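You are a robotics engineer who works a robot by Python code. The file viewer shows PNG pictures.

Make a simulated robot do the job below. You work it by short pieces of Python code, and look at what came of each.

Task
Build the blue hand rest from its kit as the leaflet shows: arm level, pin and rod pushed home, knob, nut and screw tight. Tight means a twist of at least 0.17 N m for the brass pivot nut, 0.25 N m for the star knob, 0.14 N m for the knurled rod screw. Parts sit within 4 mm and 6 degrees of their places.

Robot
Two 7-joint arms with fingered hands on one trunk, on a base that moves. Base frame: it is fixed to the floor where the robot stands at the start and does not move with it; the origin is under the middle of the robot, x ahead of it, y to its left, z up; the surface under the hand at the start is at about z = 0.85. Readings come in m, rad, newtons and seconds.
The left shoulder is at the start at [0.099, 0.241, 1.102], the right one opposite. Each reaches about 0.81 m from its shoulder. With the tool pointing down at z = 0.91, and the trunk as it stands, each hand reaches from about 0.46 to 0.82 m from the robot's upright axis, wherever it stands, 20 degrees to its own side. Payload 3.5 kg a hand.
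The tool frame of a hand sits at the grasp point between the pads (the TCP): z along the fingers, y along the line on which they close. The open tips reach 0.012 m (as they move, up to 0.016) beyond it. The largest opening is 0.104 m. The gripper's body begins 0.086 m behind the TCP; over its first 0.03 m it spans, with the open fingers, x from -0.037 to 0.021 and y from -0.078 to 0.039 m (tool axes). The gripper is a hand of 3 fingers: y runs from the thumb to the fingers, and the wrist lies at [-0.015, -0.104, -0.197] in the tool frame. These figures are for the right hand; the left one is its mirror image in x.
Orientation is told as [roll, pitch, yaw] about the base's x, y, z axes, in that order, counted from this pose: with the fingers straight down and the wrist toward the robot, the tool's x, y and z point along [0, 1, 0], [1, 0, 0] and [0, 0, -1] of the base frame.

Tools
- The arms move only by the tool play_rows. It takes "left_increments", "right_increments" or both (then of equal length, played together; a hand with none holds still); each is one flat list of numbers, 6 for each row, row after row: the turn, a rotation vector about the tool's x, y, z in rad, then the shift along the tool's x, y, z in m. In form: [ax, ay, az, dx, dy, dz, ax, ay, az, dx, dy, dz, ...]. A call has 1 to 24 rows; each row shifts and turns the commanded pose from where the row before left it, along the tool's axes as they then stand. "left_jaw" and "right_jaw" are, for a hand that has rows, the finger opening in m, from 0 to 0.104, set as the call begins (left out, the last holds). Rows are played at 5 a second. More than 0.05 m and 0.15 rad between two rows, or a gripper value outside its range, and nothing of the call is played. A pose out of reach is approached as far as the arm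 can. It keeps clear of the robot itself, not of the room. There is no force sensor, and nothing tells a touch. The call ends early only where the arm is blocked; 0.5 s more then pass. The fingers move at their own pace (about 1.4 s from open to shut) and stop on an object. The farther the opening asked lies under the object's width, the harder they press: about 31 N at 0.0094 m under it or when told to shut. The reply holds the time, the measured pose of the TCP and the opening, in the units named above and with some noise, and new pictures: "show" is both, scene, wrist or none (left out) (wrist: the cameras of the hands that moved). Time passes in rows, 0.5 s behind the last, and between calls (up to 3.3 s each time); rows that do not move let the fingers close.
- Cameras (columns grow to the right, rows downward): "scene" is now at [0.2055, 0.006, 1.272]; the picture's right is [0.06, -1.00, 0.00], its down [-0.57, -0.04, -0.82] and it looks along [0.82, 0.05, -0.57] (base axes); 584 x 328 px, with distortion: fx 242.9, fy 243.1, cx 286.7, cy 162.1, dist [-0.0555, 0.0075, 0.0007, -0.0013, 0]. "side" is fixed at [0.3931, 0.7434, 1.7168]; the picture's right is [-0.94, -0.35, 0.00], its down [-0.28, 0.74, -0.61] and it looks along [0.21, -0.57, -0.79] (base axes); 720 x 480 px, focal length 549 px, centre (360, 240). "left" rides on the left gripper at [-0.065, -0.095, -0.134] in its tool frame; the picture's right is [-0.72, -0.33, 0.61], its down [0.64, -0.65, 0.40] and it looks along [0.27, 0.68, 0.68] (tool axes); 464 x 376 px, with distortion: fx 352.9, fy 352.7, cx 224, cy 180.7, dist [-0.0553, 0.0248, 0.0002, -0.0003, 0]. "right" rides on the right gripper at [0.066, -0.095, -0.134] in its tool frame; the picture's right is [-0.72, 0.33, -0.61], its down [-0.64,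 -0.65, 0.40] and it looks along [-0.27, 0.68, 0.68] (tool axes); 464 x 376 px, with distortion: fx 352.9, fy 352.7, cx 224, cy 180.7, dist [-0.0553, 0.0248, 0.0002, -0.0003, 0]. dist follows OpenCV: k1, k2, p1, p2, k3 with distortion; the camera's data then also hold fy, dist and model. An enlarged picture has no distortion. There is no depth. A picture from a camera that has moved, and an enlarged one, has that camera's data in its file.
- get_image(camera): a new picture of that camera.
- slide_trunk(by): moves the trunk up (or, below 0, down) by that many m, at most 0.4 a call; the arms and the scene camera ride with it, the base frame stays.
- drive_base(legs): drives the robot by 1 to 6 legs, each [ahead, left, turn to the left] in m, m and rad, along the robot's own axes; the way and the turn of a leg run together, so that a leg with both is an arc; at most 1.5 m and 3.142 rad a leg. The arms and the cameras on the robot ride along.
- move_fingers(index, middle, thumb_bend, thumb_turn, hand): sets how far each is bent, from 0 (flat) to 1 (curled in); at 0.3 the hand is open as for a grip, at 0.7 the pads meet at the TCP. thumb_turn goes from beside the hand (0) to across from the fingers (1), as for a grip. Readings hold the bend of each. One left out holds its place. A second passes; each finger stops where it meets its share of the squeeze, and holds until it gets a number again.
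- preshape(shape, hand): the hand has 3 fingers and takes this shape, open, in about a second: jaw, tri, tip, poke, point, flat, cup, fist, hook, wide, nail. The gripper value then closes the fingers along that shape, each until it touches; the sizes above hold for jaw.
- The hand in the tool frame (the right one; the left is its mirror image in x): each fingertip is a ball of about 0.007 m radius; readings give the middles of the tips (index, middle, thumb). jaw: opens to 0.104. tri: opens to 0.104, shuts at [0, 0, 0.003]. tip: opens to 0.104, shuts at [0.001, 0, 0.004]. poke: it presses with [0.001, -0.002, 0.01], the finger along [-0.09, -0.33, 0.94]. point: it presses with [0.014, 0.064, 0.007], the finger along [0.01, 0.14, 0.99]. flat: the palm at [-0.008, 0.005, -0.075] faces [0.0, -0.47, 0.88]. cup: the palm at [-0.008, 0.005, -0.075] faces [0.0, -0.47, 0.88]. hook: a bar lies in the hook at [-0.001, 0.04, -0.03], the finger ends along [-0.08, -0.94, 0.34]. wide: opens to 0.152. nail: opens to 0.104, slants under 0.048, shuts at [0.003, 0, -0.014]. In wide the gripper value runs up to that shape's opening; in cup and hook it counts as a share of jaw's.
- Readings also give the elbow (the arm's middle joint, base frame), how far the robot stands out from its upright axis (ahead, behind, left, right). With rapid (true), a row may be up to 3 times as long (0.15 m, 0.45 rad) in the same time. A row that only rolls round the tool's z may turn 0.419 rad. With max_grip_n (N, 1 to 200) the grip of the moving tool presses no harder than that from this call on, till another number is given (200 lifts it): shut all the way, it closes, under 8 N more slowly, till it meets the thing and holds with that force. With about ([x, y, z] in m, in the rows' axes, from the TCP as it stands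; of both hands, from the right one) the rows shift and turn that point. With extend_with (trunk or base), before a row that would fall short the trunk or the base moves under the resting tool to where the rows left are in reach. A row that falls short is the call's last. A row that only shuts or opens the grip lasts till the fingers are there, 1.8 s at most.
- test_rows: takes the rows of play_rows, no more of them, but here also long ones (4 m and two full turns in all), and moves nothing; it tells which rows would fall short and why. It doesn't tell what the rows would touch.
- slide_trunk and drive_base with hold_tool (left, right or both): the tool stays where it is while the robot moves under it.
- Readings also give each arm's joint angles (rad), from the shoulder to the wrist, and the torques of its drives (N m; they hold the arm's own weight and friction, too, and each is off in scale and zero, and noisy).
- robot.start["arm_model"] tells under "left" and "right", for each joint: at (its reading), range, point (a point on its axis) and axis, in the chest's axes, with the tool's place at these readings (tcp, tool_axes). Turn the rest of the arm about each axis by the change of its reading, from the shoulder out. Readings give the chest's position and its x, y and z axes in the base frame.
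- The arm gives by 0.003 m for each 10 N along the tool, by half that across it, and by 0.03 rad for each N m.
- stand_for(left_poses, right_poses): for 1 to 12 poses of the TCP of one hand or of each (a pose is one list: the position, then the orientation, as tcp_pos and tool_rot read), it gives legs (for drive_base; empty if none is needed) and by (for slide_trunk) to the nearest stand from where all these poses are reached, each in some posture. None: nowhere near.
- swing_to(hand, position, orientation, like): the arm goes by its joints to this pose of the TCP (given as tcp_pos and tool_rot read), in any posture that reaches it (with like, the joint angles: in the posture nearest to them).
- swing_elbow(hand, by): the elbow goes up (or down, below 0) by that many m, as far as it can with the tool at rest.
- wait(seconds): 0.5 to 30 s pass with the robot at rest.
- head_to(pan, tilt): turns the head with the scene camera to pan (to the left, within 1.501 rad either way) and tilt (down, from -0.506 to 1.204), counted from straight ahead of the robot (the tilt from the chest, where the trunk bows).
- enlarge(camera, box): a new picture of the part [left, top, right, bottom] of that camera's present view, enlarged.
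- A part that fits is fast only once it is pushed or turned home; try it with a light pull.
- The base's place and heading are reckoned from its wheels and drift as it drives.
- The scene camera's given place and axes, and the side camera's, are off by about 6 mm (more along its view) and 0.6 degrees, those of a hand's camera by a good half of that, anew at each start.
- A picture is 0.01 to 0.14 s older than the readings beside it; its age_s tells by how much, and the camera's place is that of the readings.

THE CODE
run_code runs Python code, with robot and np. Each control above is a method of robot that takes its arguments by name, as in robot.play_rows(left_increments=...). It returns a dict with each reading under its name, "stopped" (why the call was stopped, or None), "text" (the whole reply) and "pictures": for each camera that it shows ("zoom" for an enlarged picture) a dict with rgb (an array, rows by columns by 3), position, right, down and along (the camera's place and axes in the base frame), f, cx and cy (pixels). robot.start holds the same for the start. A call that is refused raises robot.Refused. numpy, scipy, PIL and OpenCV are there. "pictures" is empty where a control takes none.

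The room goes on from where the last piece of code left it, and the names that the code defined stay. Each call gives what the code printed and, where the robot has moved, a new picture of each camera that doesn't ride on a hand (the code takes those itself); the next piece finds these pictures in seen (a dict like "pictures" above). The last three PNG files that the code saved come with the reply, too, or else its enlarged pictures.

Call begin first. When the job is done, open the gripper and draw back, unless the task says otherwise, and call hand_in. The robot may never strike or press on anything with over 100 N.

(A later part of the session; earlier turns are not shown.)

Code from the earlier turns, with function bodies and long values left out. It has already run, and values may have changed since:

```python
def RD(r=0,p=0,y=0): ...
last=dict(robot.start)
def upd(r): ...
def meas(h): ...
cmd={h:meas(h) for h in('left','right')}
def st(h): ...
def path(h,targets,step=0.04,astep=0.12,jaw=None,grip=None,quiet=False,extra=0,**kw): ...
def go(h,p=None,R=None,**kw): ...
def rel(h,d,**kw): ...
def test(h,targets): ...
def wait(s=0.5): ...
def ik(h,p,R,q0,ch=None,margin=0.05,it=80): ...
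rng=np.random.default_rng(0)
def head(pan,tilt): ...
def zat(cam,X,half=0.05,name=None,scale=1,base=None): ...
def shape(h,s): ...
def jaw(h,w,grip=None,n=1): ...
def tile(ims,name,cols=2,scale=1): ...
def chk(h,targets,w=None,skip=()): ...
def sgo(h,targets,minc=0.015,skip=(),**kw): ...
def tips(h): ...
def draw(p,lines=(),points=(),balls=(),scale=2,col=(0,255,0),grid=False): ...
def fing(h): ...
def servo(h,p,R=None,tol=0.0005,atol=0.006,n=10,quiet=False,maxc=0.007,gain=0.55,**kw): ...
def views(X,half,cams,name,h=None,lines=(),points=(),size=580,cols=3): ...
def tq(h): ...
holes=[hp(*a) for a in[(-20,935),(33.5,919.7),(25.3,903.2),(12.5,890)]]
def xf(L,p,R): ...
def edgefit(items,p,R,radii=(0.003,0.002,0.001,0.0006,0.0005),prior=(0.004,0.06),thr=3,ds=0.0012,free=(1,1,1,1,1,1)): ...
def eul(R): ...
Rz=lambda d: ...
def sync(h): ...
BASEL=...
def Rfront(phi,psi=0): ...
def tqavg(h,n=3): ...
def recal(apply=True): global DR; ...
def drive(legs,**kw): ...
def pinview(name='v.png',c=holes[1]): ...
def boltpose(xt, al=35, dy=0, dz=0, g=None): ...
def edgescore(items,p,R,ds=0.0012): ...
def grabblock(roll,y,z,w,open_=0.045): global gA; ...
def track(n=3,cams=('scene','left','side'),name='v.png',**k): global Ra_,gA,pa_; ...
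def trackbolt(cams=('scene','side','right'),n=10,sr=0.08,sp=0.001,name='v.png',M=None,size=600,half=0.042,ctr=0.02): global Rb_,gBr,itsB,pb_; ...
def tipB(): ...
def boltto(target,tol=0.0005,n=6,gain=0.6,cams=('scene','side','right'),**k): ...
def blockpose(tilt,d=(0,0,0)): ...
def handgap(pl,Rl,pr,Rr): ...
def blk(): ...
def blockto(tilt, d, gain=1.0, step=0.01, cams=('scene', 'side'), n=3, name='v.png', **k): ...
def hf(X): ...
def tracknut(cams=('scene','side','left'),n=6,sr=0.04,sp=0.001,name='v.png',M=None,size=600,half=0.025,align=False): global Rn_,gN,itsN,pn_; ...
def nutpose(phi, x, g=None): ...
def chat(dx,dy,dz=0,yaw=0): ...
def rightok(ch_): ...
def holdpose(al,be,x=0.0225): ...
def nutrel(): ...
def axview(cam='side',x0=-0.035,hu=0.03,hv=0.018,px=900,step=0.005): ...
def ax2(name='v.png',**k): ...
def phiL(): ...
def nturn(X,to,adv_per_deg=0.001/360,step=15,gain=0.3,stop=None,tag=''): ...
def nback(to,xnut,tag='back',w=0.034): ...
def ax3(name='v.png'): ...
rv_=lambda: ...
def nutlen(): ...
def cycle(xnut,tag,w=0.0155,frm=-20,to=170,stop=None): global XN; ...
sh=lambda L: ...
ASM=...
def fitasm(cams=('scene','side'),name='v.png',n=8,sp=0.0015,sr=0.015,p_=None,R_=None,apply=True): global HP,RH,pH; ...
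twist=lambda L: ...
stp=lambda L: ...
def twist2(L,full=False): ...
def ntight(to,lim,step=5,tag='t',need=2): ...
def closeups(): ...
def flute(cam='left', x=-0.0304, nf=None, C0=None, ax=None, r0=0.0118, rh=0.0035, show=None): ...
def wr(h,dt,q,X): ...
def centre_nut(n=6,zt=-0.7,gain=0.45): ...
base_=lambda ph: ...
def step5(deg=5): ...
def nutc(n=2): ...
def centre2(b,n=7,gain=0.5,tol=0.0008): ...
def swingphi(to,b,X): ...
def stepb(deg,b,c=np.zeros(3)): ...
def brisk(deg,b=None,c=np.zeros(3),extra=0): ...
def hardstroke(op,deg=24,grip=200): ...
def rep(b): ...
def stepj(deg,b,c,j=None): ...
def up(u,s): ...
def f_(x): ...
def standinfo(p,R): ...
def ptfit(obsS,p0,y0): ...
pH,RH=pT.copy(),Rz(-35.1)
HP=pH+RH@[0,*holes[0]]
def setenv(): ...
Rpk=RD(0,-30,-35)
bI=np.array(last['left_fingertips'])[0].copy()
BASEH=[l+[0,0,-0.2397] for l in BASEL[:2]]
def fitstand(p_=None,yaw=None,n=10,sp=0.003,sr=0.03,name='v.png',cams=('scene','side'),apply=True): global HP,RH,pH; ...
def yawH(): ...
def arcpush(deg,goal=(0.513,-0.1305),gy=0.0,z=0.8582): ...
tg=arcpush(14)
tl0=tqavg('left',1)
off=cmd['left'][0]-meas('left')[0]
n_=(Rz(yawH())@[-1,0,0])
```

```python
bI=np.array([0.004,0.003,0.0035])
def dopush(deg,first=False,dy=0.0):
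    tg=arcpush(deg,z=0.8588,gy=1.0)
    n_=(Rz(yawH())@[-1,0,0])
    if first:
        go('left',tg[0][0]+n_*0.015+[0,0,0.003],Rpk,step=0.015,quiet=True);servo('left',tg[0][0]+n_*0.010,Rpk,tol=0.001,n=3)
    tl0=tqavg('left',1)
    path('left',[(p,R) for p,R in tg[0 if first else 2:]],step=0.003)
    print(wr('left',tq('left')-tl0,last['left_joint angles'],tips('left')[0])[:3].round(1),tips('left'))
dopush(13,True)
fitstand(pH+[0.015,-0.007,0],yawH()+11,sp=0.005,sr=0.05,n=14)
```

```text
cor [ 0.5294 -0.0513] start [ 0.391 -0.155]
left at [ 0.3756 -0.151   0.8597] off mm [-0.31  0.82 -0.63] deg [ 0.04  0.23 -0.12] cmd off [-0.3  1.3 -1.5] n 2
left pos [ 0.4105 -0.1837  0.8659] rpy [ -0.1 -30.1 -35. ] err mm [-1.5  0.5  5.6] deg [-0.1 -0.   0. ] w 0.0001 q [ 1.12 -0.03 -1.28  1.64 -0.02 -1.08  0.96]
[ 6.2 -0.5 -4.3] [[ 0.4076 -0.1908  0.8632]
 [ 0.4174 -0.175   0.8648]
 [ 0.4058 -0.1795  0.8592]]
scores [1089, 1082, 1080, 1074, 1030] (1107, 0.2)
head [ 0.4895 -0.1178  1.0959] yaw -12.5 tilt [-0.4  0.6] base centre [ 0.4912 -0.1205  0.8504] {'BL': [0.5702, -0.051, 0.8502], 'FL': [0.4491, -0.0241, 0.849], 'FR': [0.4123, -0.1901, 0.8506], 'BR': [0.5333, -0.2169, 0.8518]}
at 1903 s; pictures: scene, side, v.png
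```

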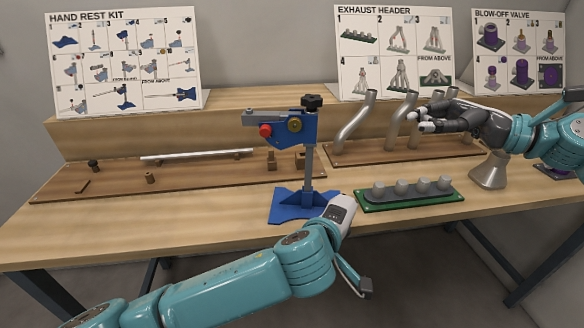

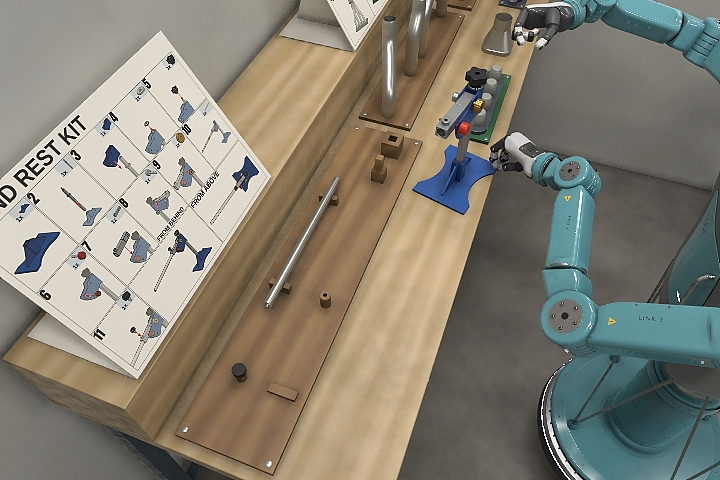

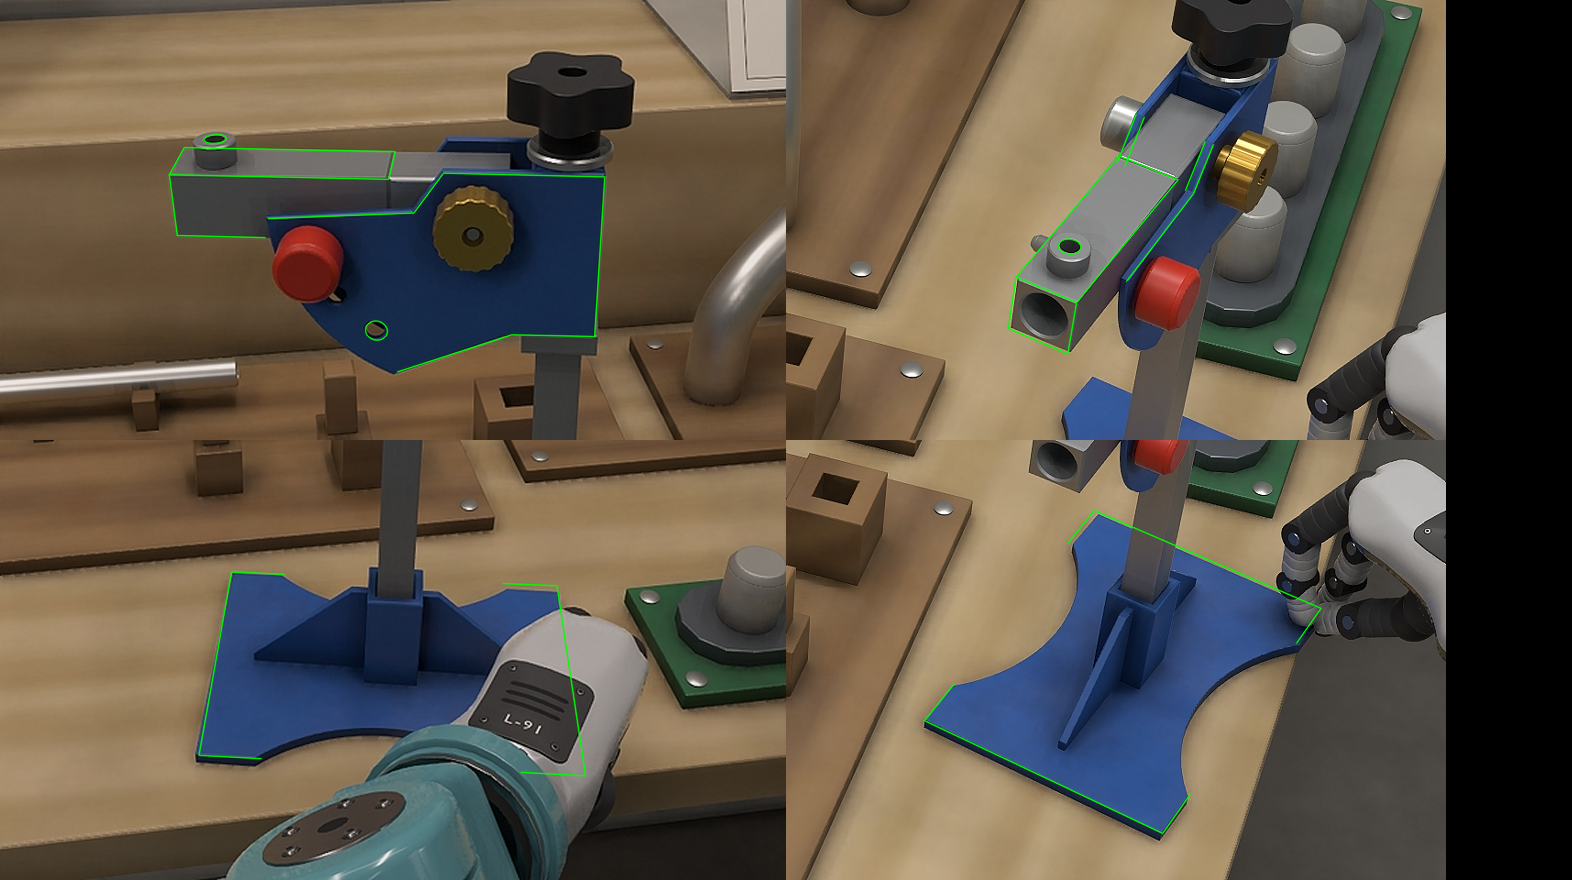

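```python
sync('left');rel('left',[-0.004,0,0.012],step=0.004,quiet=True)
def ribpush(frac,goal=(0.5125,-0.1305),gy=0.0,first=True,yr=-0.042,z=0.869):
    c=(pH+RH@[0,0,-0.245])[:2];y0=yawH();s0=np.array([-0.008,yr,0])
    a=np.r_[c,z]+Rz(y0)@s0;b=np.r_[goal,z]+Rz(gy)@s0;n_=Rz(y0)@[-1,0,0]
    if first:
        go('left',a+n_*0.015-Rpk@bI+[0,0,0.003],Rpk,step=0.01,quiet=True);servo('left',a+n_*0.010-Rpk@bI,Rpk,tol=0.001,n=3)
    tl0=tqavg('left',1)
    path('left',[(a-Rpk@bI,Rpk)]*first+[(a+(b-a)*frac-Rpk@bI,Rpk)],step=0.003)
    print(wr('left',tq('left')-tl0,last['left_joint angles'],tips('left')[0])[:3].round(1),tips('left'))
ribpush(0.7)
fitstand(pH+[0.012,-0.006,0],yawH()+6,sp=0.005,sr=0.05,n=14)
```

```text
left at [ 0.4584 -0.1576  0.8706] off mm [-0.28  0.8   0.07] deg [-0.1  -0.23 -0.04] cmd off [0.4 1.5 2.1] n 2
left pos [ 0.4882 -0.1708  0.8701] rpy [  0.1 -30.3 -35.1] err mm [-1.4 -1.3 -0.4] deg [-0.1 -0.2 -0. ] w 0.0001 q [ 1.22 -0.03 -1.22  1.38  0.12 -0.86  0.87]
[-0.2 -0.1 -0.2] [[ 0.488  -0.1797  0.8682]
 [ 0.494  -0.1609  0.8679]
 [ 0.4867 -0.1696  0.8667]]
scores [668, 657, 627, 594, 548] (725, 0.34)
head [ 0.5084 -0.1235  1.0944] yaw -2.5 tilt [0.2 0.2] base centre [ 0.5078 -0.1243  0.8489] {'BL': [0.5734, -0.042, 0.8485], 'FL': [0.4495, -0.0367, 0.8488], 'FR': [0.4421, -0.2065, 0.8493], 'BR': [0.566, -0.2119, 0.849]}
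at 1912 s; pictures: scene, side, v.png
```

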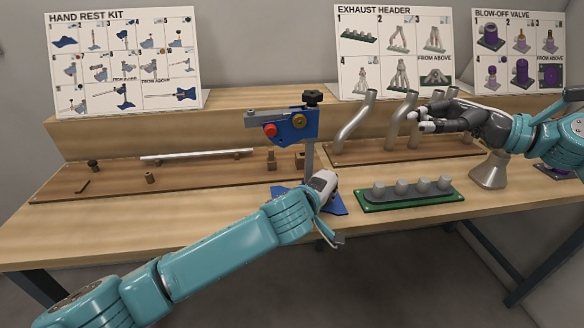

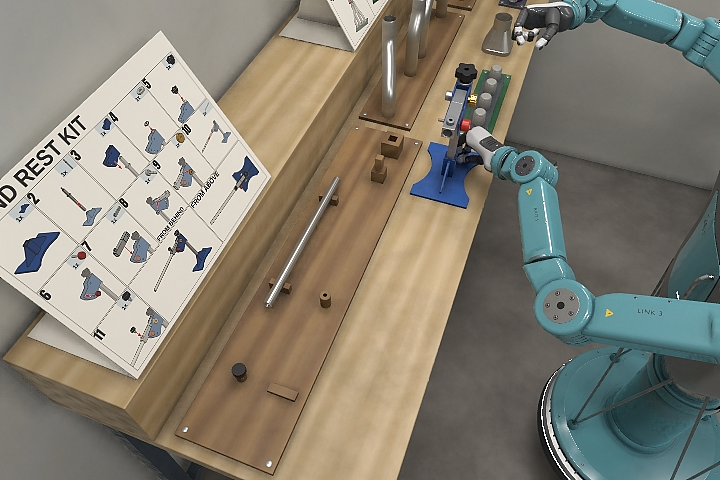

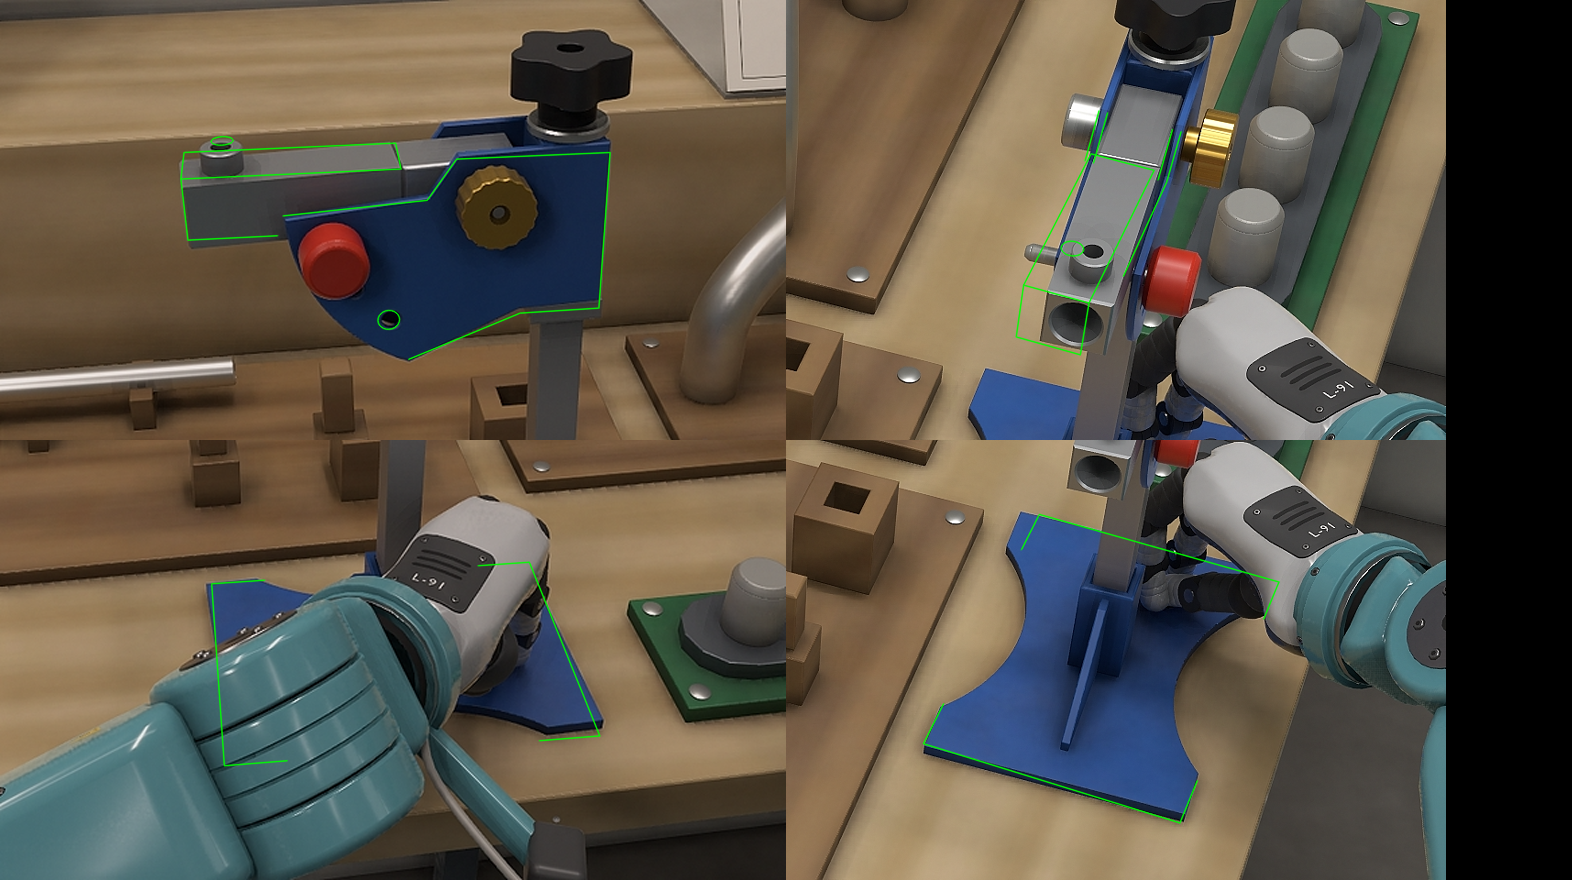

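```python
sync('left');rel('left',[-0.03,0.005,0.012],step=0.008,quiet=True);rel('left',[-0.07,0.03,0.05],step=0.02,quiet=True)
sgo('left',[(np.array([0.40,0.10,1.02]),RD(0,-30,-15))],step=0.04)
fitstand([0.51,-0.126,1.0955],1.5,sp=0.003,sr=0.03,n=12)
fitasm(name=None)
pinview('p.png')
```

```text
left pos [0.4002 0.0995 1.02  ] rpy [ -0.2 -29.6 -14.8] err mm [ 0.2 -0.5 -0. ] deg [-0.   0.4  0.1] w 0.0001 q [ 1.25  0.61 -0.82  2.4   0.43 -1.63  0.95]
scores [1265, 1258, 1258, 1258, 1257] (1285, 0.24)
head [ 0.5095 -0.1237  1.096 ] yaw 1.2 tilt [-0.4  0.3] base centre [ 0.5113 -0.1249  0.8505] {'BL': [0.5715, -0.0386, 0.8505], 'FL': [0.4475, -0.0412, 0.8496], 'FR': [0.4511, -0.2112, 0.8504], 'BR': [0.5751, -0.2085, 0.8513]}
scores [720, 720, 719, 719, 715, 542, 454, 404]
head [ 0.5111 -0.1238  1.0958] [-0.34  0.04  2.2 ] (742, 0.2)
at 1917 s; pictures: scene, side, v.png, p.png
```

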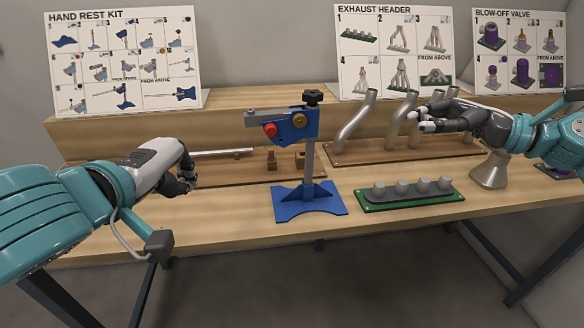

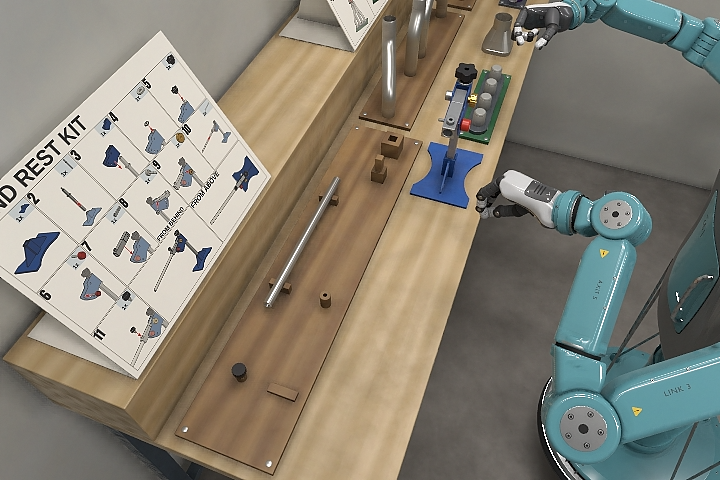

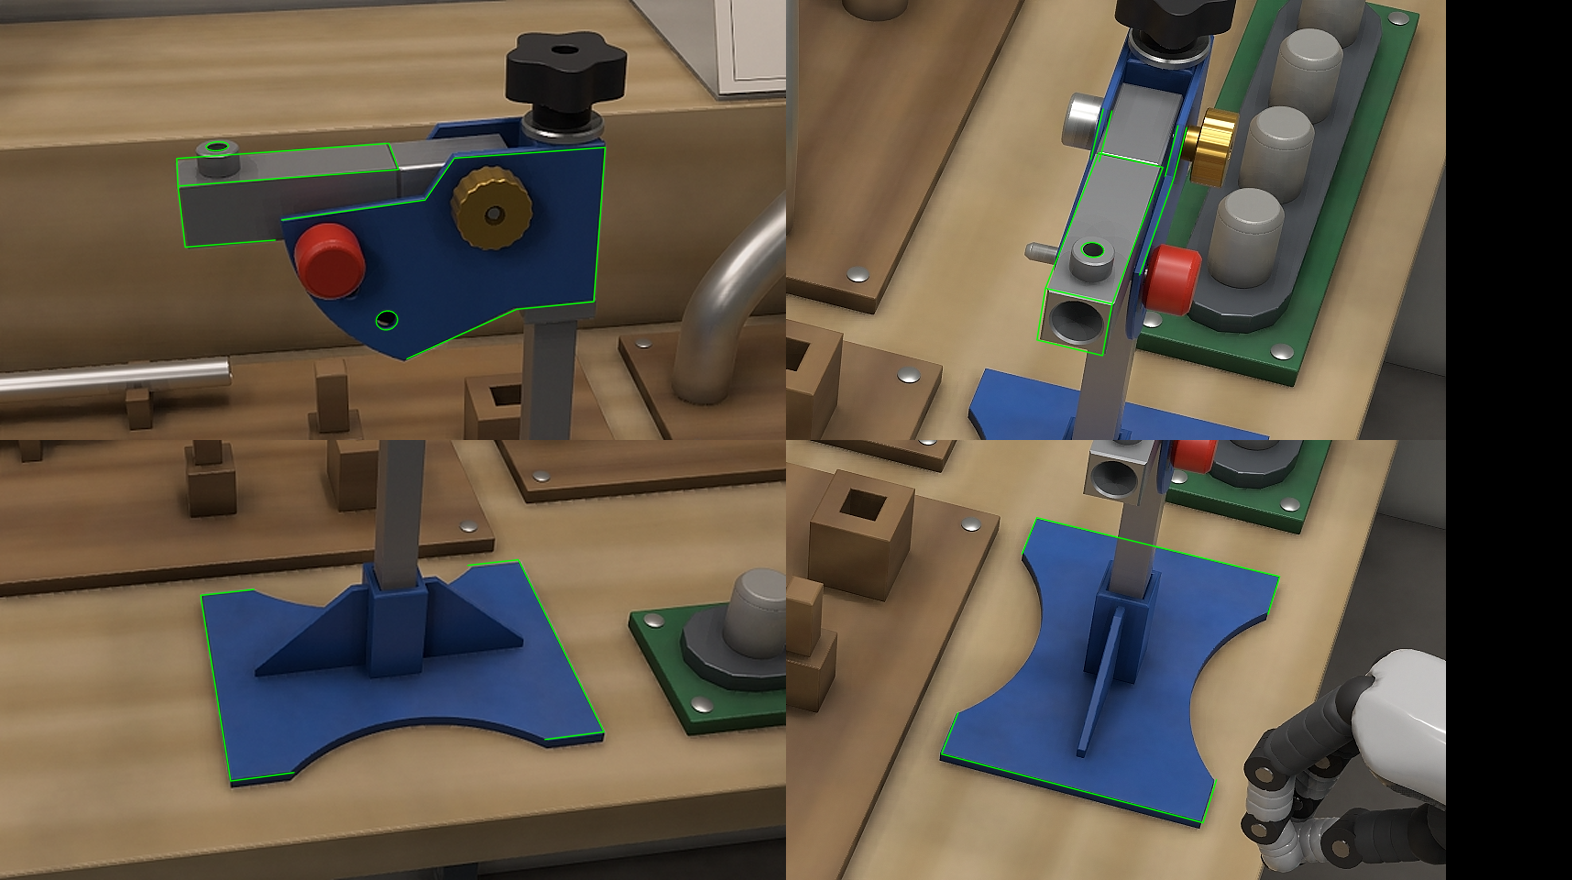

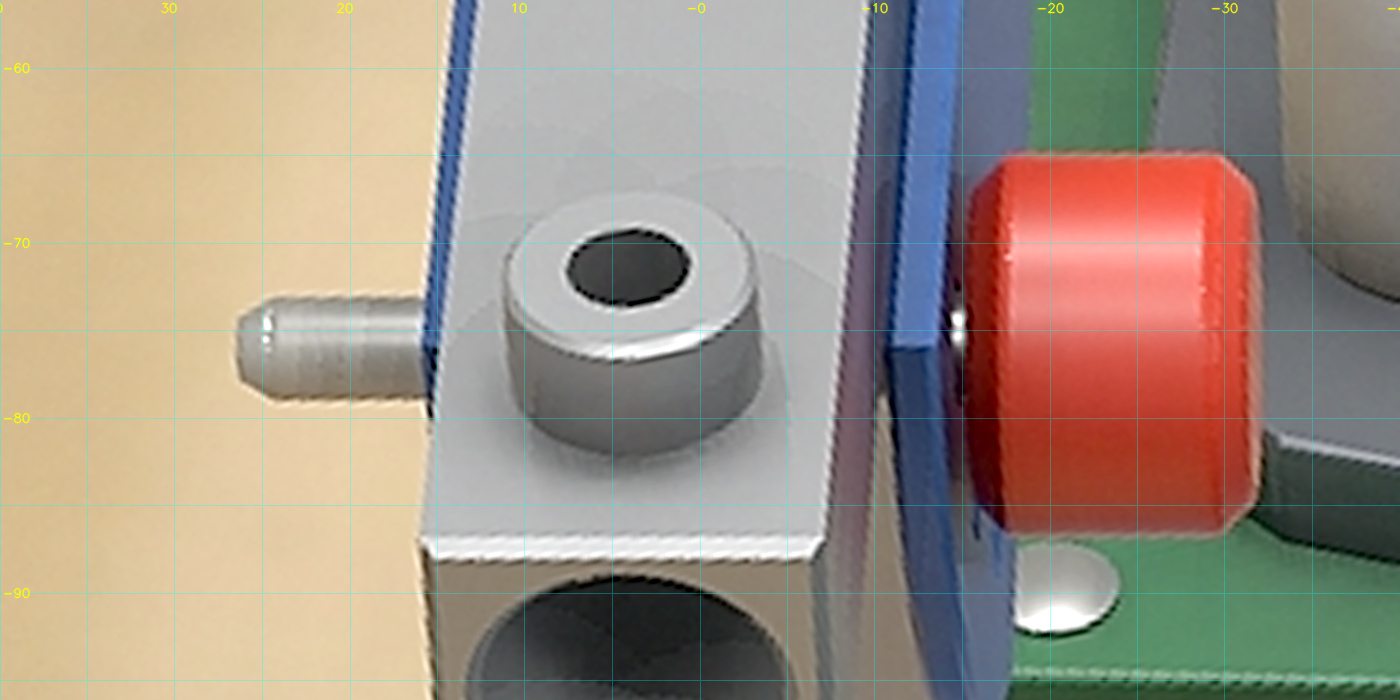

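```python
jaw('left',0.04,grip=200);shape('left','tri');jaw('left',0.034);fing('left')
drive([[0.09,0,0]])
head(-0.15,0.35)
recal()
fitasm(name='v.png');setenv()
for al,be in [(42,15),(42,8),(50,10)]:
    P_,Rt=holdpose(al,be,0.0228);print(al,be,P_,ik('right',P_,Rt,np.array([1.48,0.42,-0.56,0.98,2.12,-1.56,-0.9])))
st('right');fing('right')
```

```text
left w 0.0345 tips [ -9.5  23.    3.8   8.3  23.8   4.2   0.5 -22.8   2.4] bend [0.58, 0.57, 0.57, 1.0]
[-0.034, -0.0006, 0.001] [0.0433, 0.0, 1.1068]
drift [0.6907 0.6708 2.3436] rms 0.11 [79, 72]
scores [700, 699, 698, 697, 550, 536, 448, 444]
head [ 0.5106 -0.1235  1.0954] [-0.29  0.    2.28] (702, 0.19)
42 15 [ 0.5335 -0.0949  1.0832] (array([ 1.5318,  0.3493, -0.5789,  0.8858,  2.1643, -1.6881, -0.9353]), True)
42 8 [ 0.5331 -0.095   1.0833] (array([ 1.4606,  0.4183, -0.5533,  1.0839,  2.1303, -1.5624, -0.917 ]), True)
50 10 [ 0.5332 -0.0953  1.0829] (array([ 1.403 ,  0.3934, -0.4962,  1.0387,  2.2079, -1.5645, -0.9758]), True)
right pos [ 0.5088 -0.2886  1.0988] rpy [84.8  0.3  0.1] err mm [0. 0. 0.] deg [-0.   0.1  0. ] w 0.0164 q [ 0.76  1.28 -0.32  1.73  2.51 -0.75  0.44]
right w 0.0164 tips [ -0.1  17.3   4.4  -8.9  -3.1 -47.4   0.  -18.1   3.1] bend [0.61, 0.93, 0.64, 1.0]
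at 1929 s; pictures: scene, side, v.png
```

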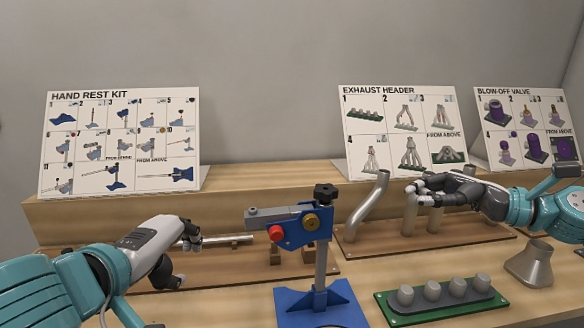

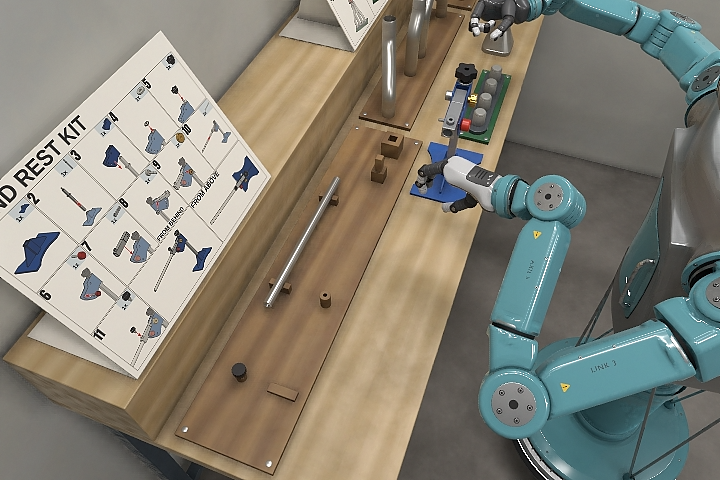

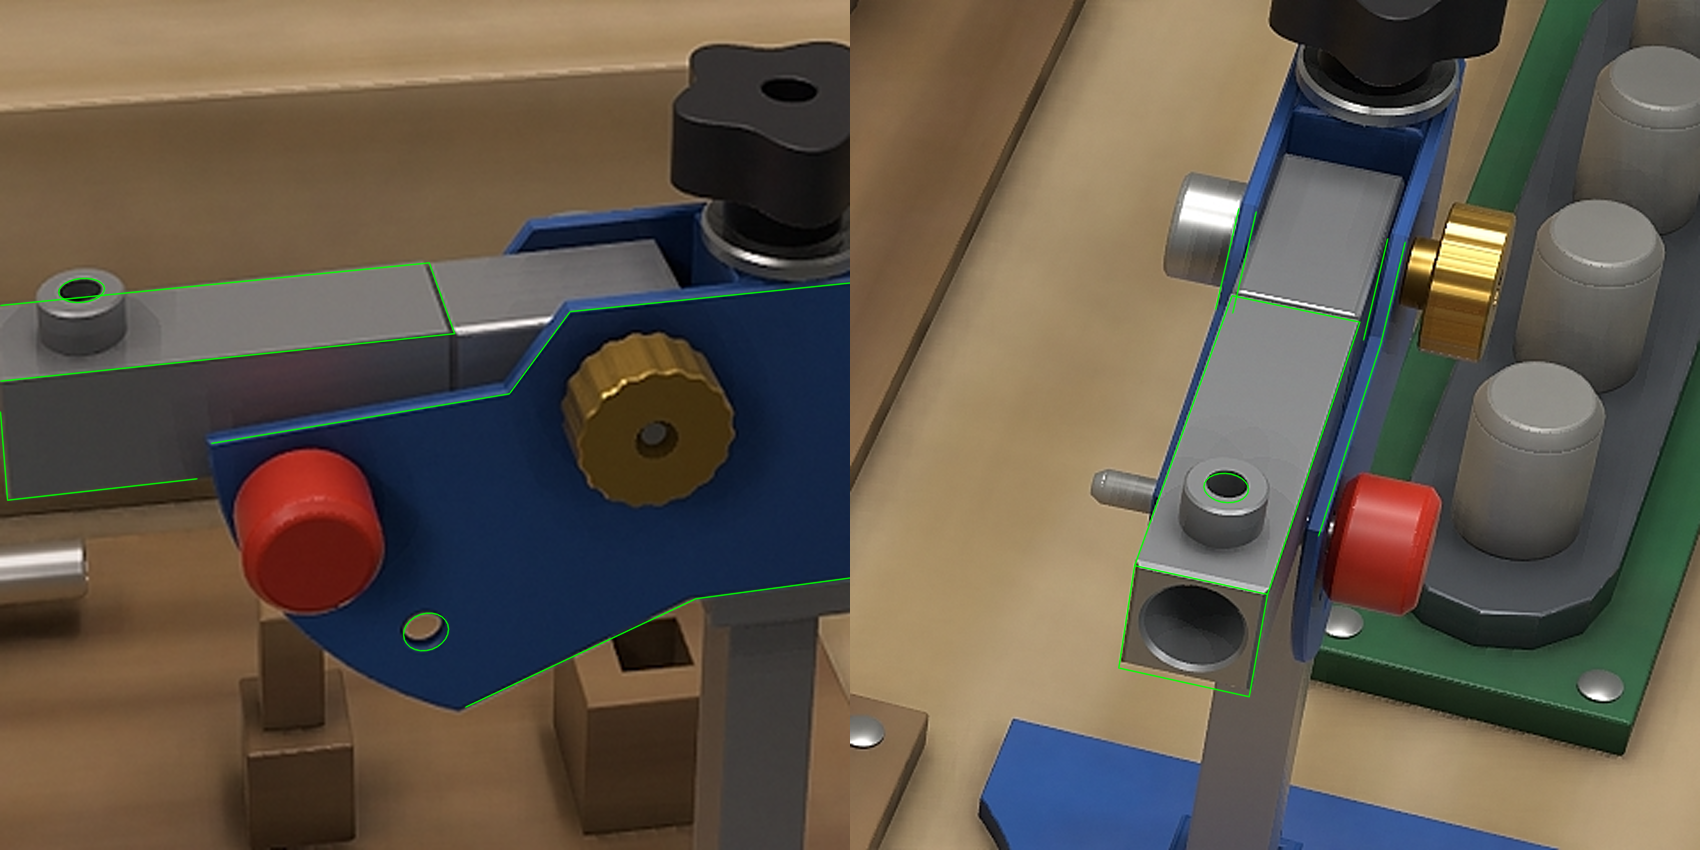

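```python
jaw('right',0.028,grip=200);sync('right')
Phd,Rhd=holdpose(42,15,0.0228)
ok=sgo('right',[(np.array([0.53,-0.27,1.17]),RD(50,-20,40)),(Phd+np.array([0.03,-0.06,0.07]),Rhd),(Phd+RH[:,0]*0.03,Rhd)],step=0.03,astep=0.12,minc=0.004)
if ok:
    servo('right',Phd+RH[:,0]*0.016,Rhd,tol=0.0008,n=5,maxc=0.03)
sync('left')
b7=np.array([-0.0012,0.001,-0.0015])
Xn=HP+RH@[-0.0304,0,0]
Rt=RH@Rfront(72)
ok2=sgo('left',[(np.array([0.43,0.03,1.06]),RD(30,-40,-40)),(Xn-RH[:,0]*0.05-Rt@b7,Rt),(Xn-RH[:,0]*0.025-Rt@b7,Rt)],step=0.03,astep=0.12,minc=0.005)
print(flute(nf=18) if ok2 else None)
Z=views(HP+RH@[0.0,0,0],0.055,['scene','side','right'],'a.png',h='right')
```

```text
NOT MOVED (0.011, 'S_bolt', 0) False right hand would fall short: row 2, 3 (row 2: joint 6 at its end (1 is at the shoulder); short by 0.023 m and 0.157 rad; another posture of the arm reaches the last pose; with extend_with the robot looks for a place from which the rows are in reach)
right fingertips at the last pose, as now bent (base frame): [[0.561, -0.076, 1.094], [0.585, -0.124, 1.114], [0.562, -0.108, 1.067]]
NOT MOVED (0.01, 'S_nut', 1) False left hand would fall short: row 1, 2 (row 1: joint 4 at its end (1 is at the shoulder); short by 0.04 m and 0.192 rad; another posture of the arm reaches the last pose; with extend_with the robot looks for a place from which the rows are in reach)
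left fingertips at the last pose, as now bent (base frame): [[0.46, -0.12, 1.08], [0.46, -0.114, 1.097], [0.457, -0.071, 1.073]]
None
at 1934 s; pictures: scene, side, a.png
```

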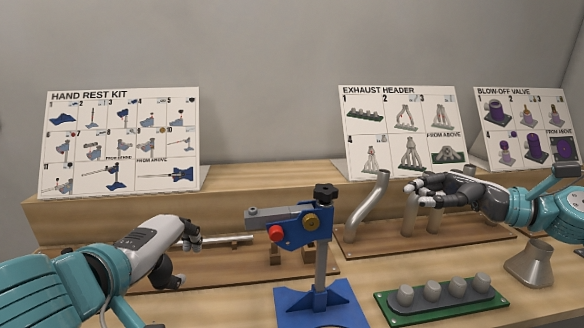

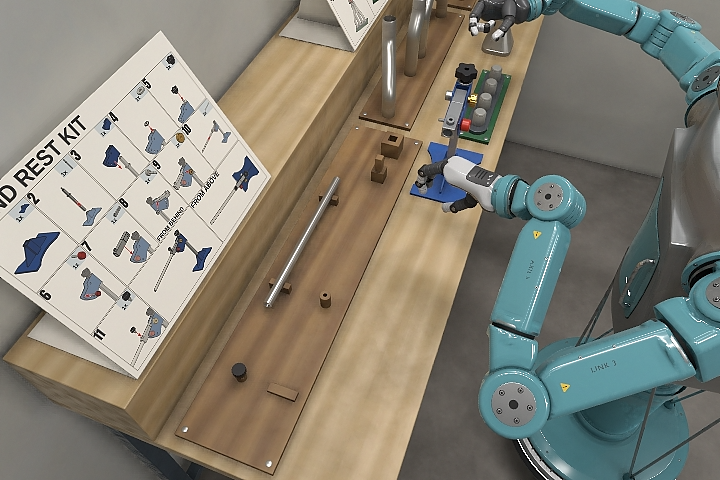

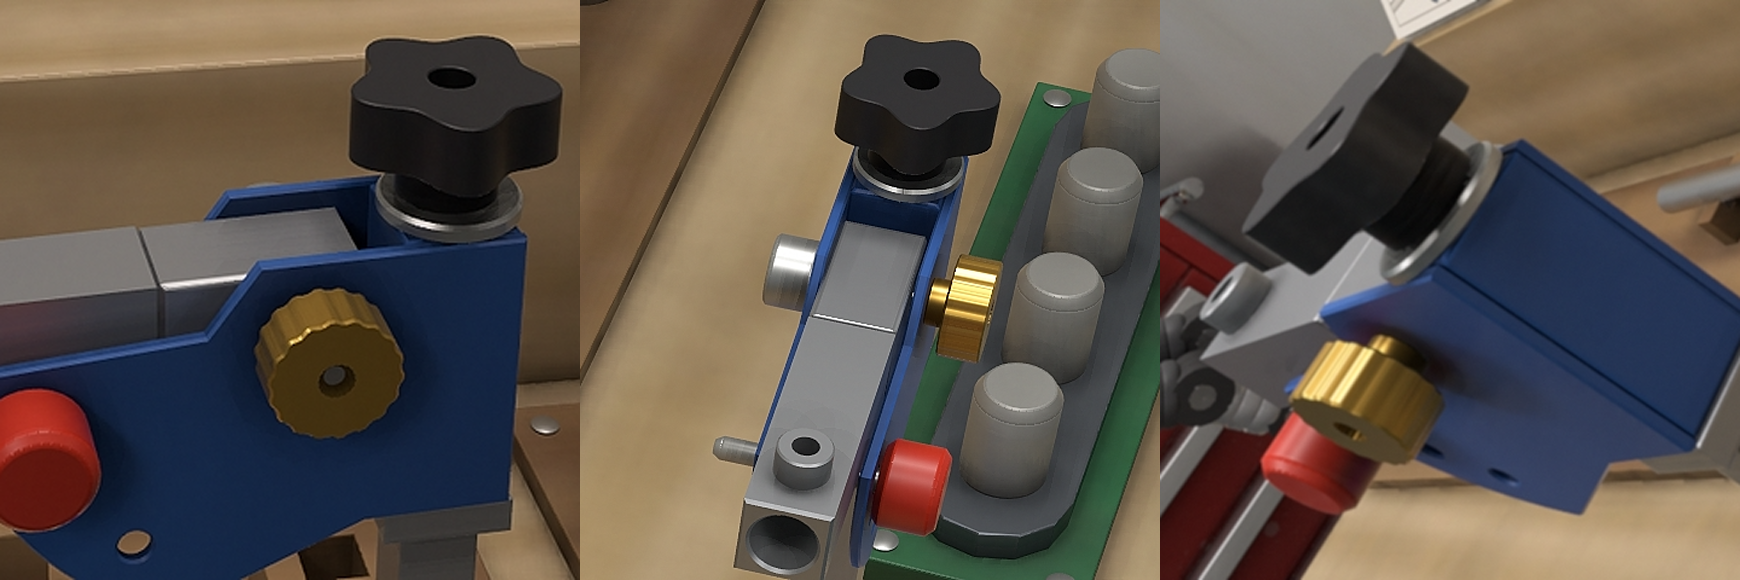

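```python
Phd,Rhd=holdpose(44,8,0.0228)
ok=sgo('right',[(np.array([0.52,-0.27,1.17]),RD(50,-20,40)),(Phd+np.array([0.025,-0.04,0.06]),Rhd),(Phd+RH[:,0]*0.025+[0,0,0.012],Rhd),(Phd+RH[:,0]*0.022,Rhd)],step=0.03,astep=0.12,minc=0.002)
Rt=RH@Rfront(72)
for way_ in ([(np.array([0.44,0.03,1.02]),RD(0,-30,-20)),(np.array([0.44,-0.08,1.04]),RD(20,-40,-40))],[(np.array([0.435,0.02,1.0]),RD(0,-30,-20)),(np.array([0.435,-0.09,1.03]),RD(0,-45,-30))]):
    tg=way_+[(Xn-RH[:,0]*0.035-Rt@b7,Rt),(Xn-RH[:,0]*0.025-Rt@b7,Rt)]
    print(chk('left',tg),test('left',tg)[:260])
```

```text
right pos [ 0.554  -0.0941  1.083 ] rpy [  7.8 -43.5  92.4] err mm [-1.1  0.1 -0.2] deg [-0.2 -0.2 -0. ] w 0.0235 q [ 1.52  0.35 -0.53  0.9   2.1  -1.62 -1.  ]
((0.0, 'S_pin', 4), True) every row is in reach
left fingertips at the last pose, as now bent (base frame): [[0.46, -0.12, 1.08], [0.46, -0.115, 1.097], [0.457, -0.071, 1.073]]
((0.005, 'S_pin', 4), True) every row is in reach
left fingertips at the last pose, as now bent (base frame): [[0.46, -0.12, 1.08], [0.46, -0.115, 1.097], [0.457, -0.071, 1.073]]
at 1938 s; pictures: scene, side
```

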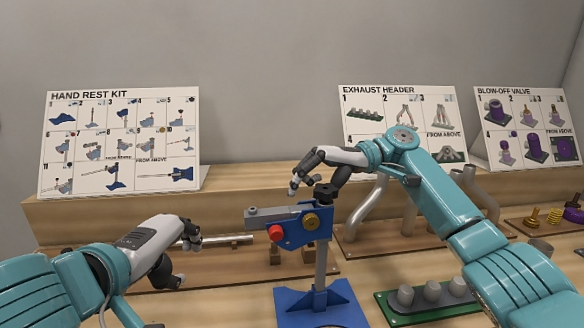

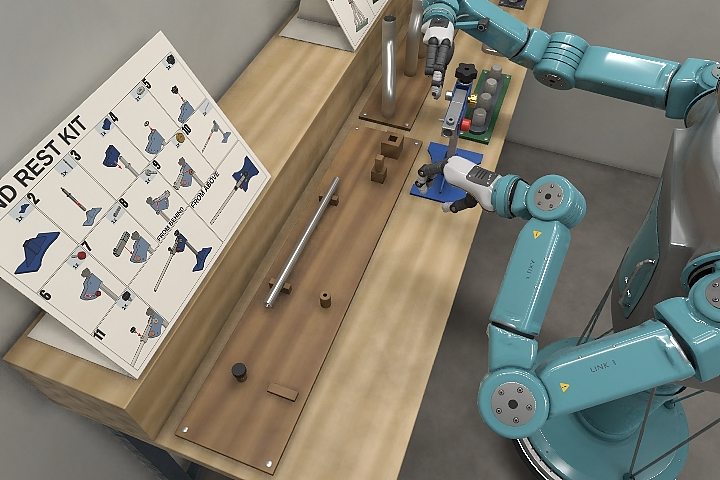

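```python
tg=[(np.array([0.42,0.03,0.98]),RD(0,-30,-20)),(np.array([0.415,-0.09,1.0]),RD(0,-45,-30)),(Xn-RH[:,0]*0.04-Rt@b7,Rt),(Xn-RH[:,0]*0.025-Rt@b7,Rt)]
ok2=sgo('left',tg,step=0.03,astep=0.12,minc=0.008)
if ok2: print(flute(nf=18),flute(nf=18))
go('right',Phd+RH[:,0]*0.004,Rhd,step=0.005,quiet=True);servo('right',Phd,Rhd,tol=0.0007,n=6)
print(hf(tips('right')))
Z=views(HP+RH@[0.015,0,0],0.04,['scene','side','right'],'a.png',h='right')
```

```text
NOT MOVED (0.01, 'S_nut', 1) False left hand would fall short: row 1 (row 1: joint 4 at its end (1 is at the shoulder); short by 0.024 m and 0.017 rad; another posture of the arm reaches the last pose; with extend_with the robot looks for a place from which the rows are in reach)
left fingertips at the last pose, as now bent (base frame): [[0.46, -0.12, 1.08], [0.46, -0.115, 1.097], [0.458, -0.071, 1.073]]
right at [ 0.5322 -0.0955  1.0836] off mm [-0.87 -0.41  0.39] deg [ 0.16  0.3  -0.31] cmd off [-0.7  0.3 -0.6] n 5
[[ 22.3  15.6  15.7]
 [ 38.1 -36.8  33.7]
 [ 22.  -16.5 -14.2]]
at 1943 s; pictures: scene, side, a.png
```

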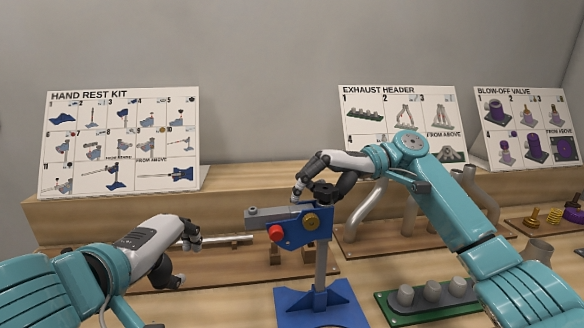

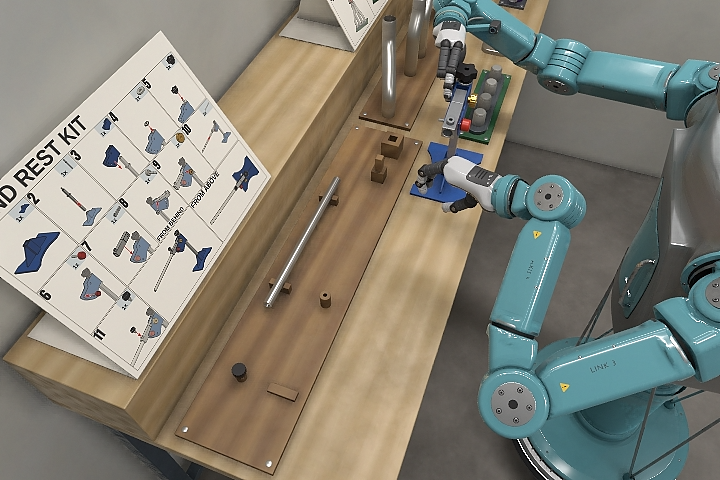

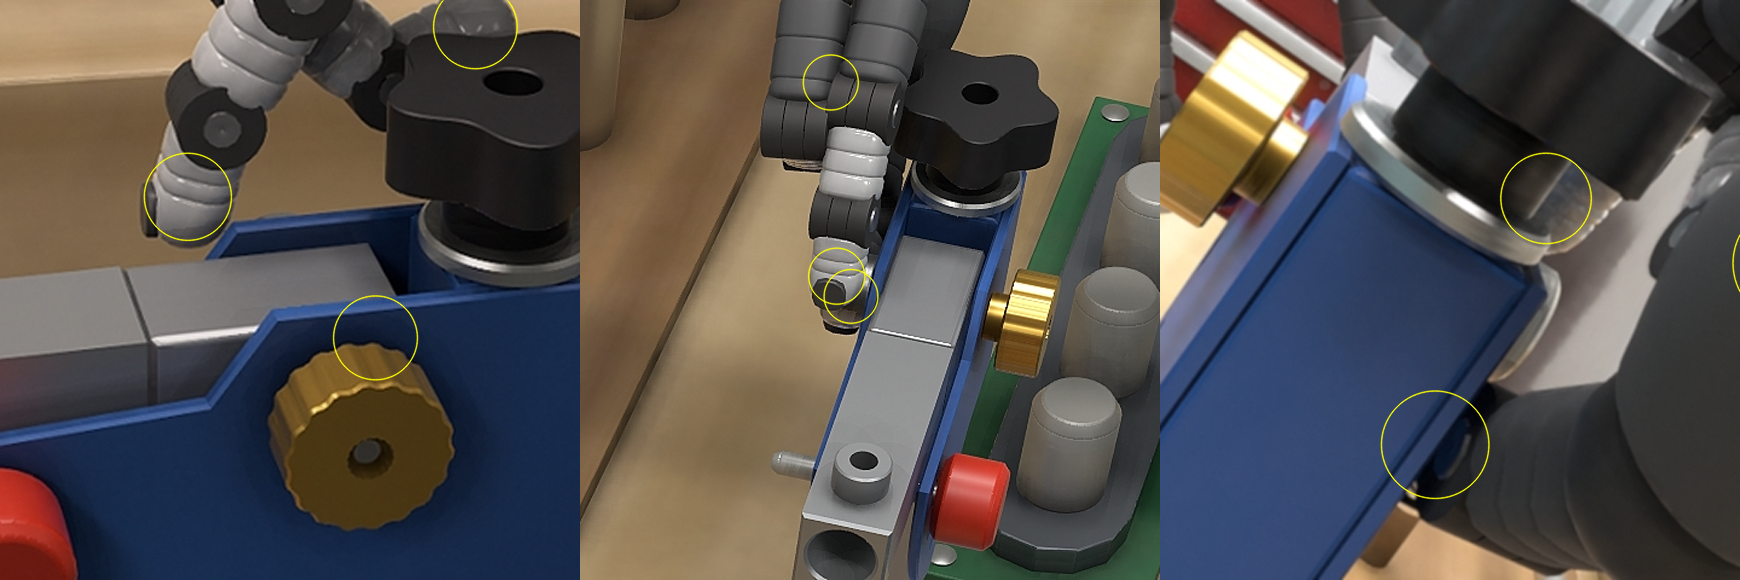

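```python
tg=[(np.array([0.44,0.02,0.98]),RD(0,-30,-20)),(np.array([0.425,-0.09,0.99]),RD(0,-40,-30)),(np.array([0.425,-0.10,1.04]),RD(20,-50,-45)),(Xn-RH[:,0]*0.04-Rt@b7,Rt),(Xn-RH[:,0]*0.025-Rt@b7,Rt)]
ok2=sgo('left',tg,step=0.03,astep=0.12,minc=0.008)
if ok2:
    tr0=tqavg('right',1);jaw('right',0.0,grip=20);wait(0.5);fing('right');print(hf(tips('right')),wr('right',tq('right')-tr0,last['right_joint angles'],HP+RH@[0.022,0,0]).round(1))
    print(flute(nf=18),flute(nf=18))
    Z=views(HP+RH@[0.0,0,0],0.05,['scene','side','left'],'a.png',h='right')
```

```text
left pos [ 0.4557 -0.0942  1.0817] rpy [ 89.8 -18.4 -87.7] err mm [0.2 0.4 0.4] deg [-0.1  0.2 -0. ] w 0.0352 q [ 1.75  0.15 -1.69  2.22 -0.3  -1.51  0.35]
right w 0.0113 tips [  0.8  12.7   4.1  -9.4  -2.9 -56.9  -0.3 -13.8   3.6] bend [0.65, 1.0, 0.65, 1.0]
[[ 20.7  10.4   8.2]
 [ 39.2 -42.   39.5]
 [ 21.7  -8.9 -10.1]] [-0.  -1.2  1.2 -0.   0.  -0. ]
(18, 4.8, 137, array([-2.2,  2.1])) (18, 4.8, 136, array([-2.2,  2.1]))
at 1951 s; pictures: scene, side, a.png
```

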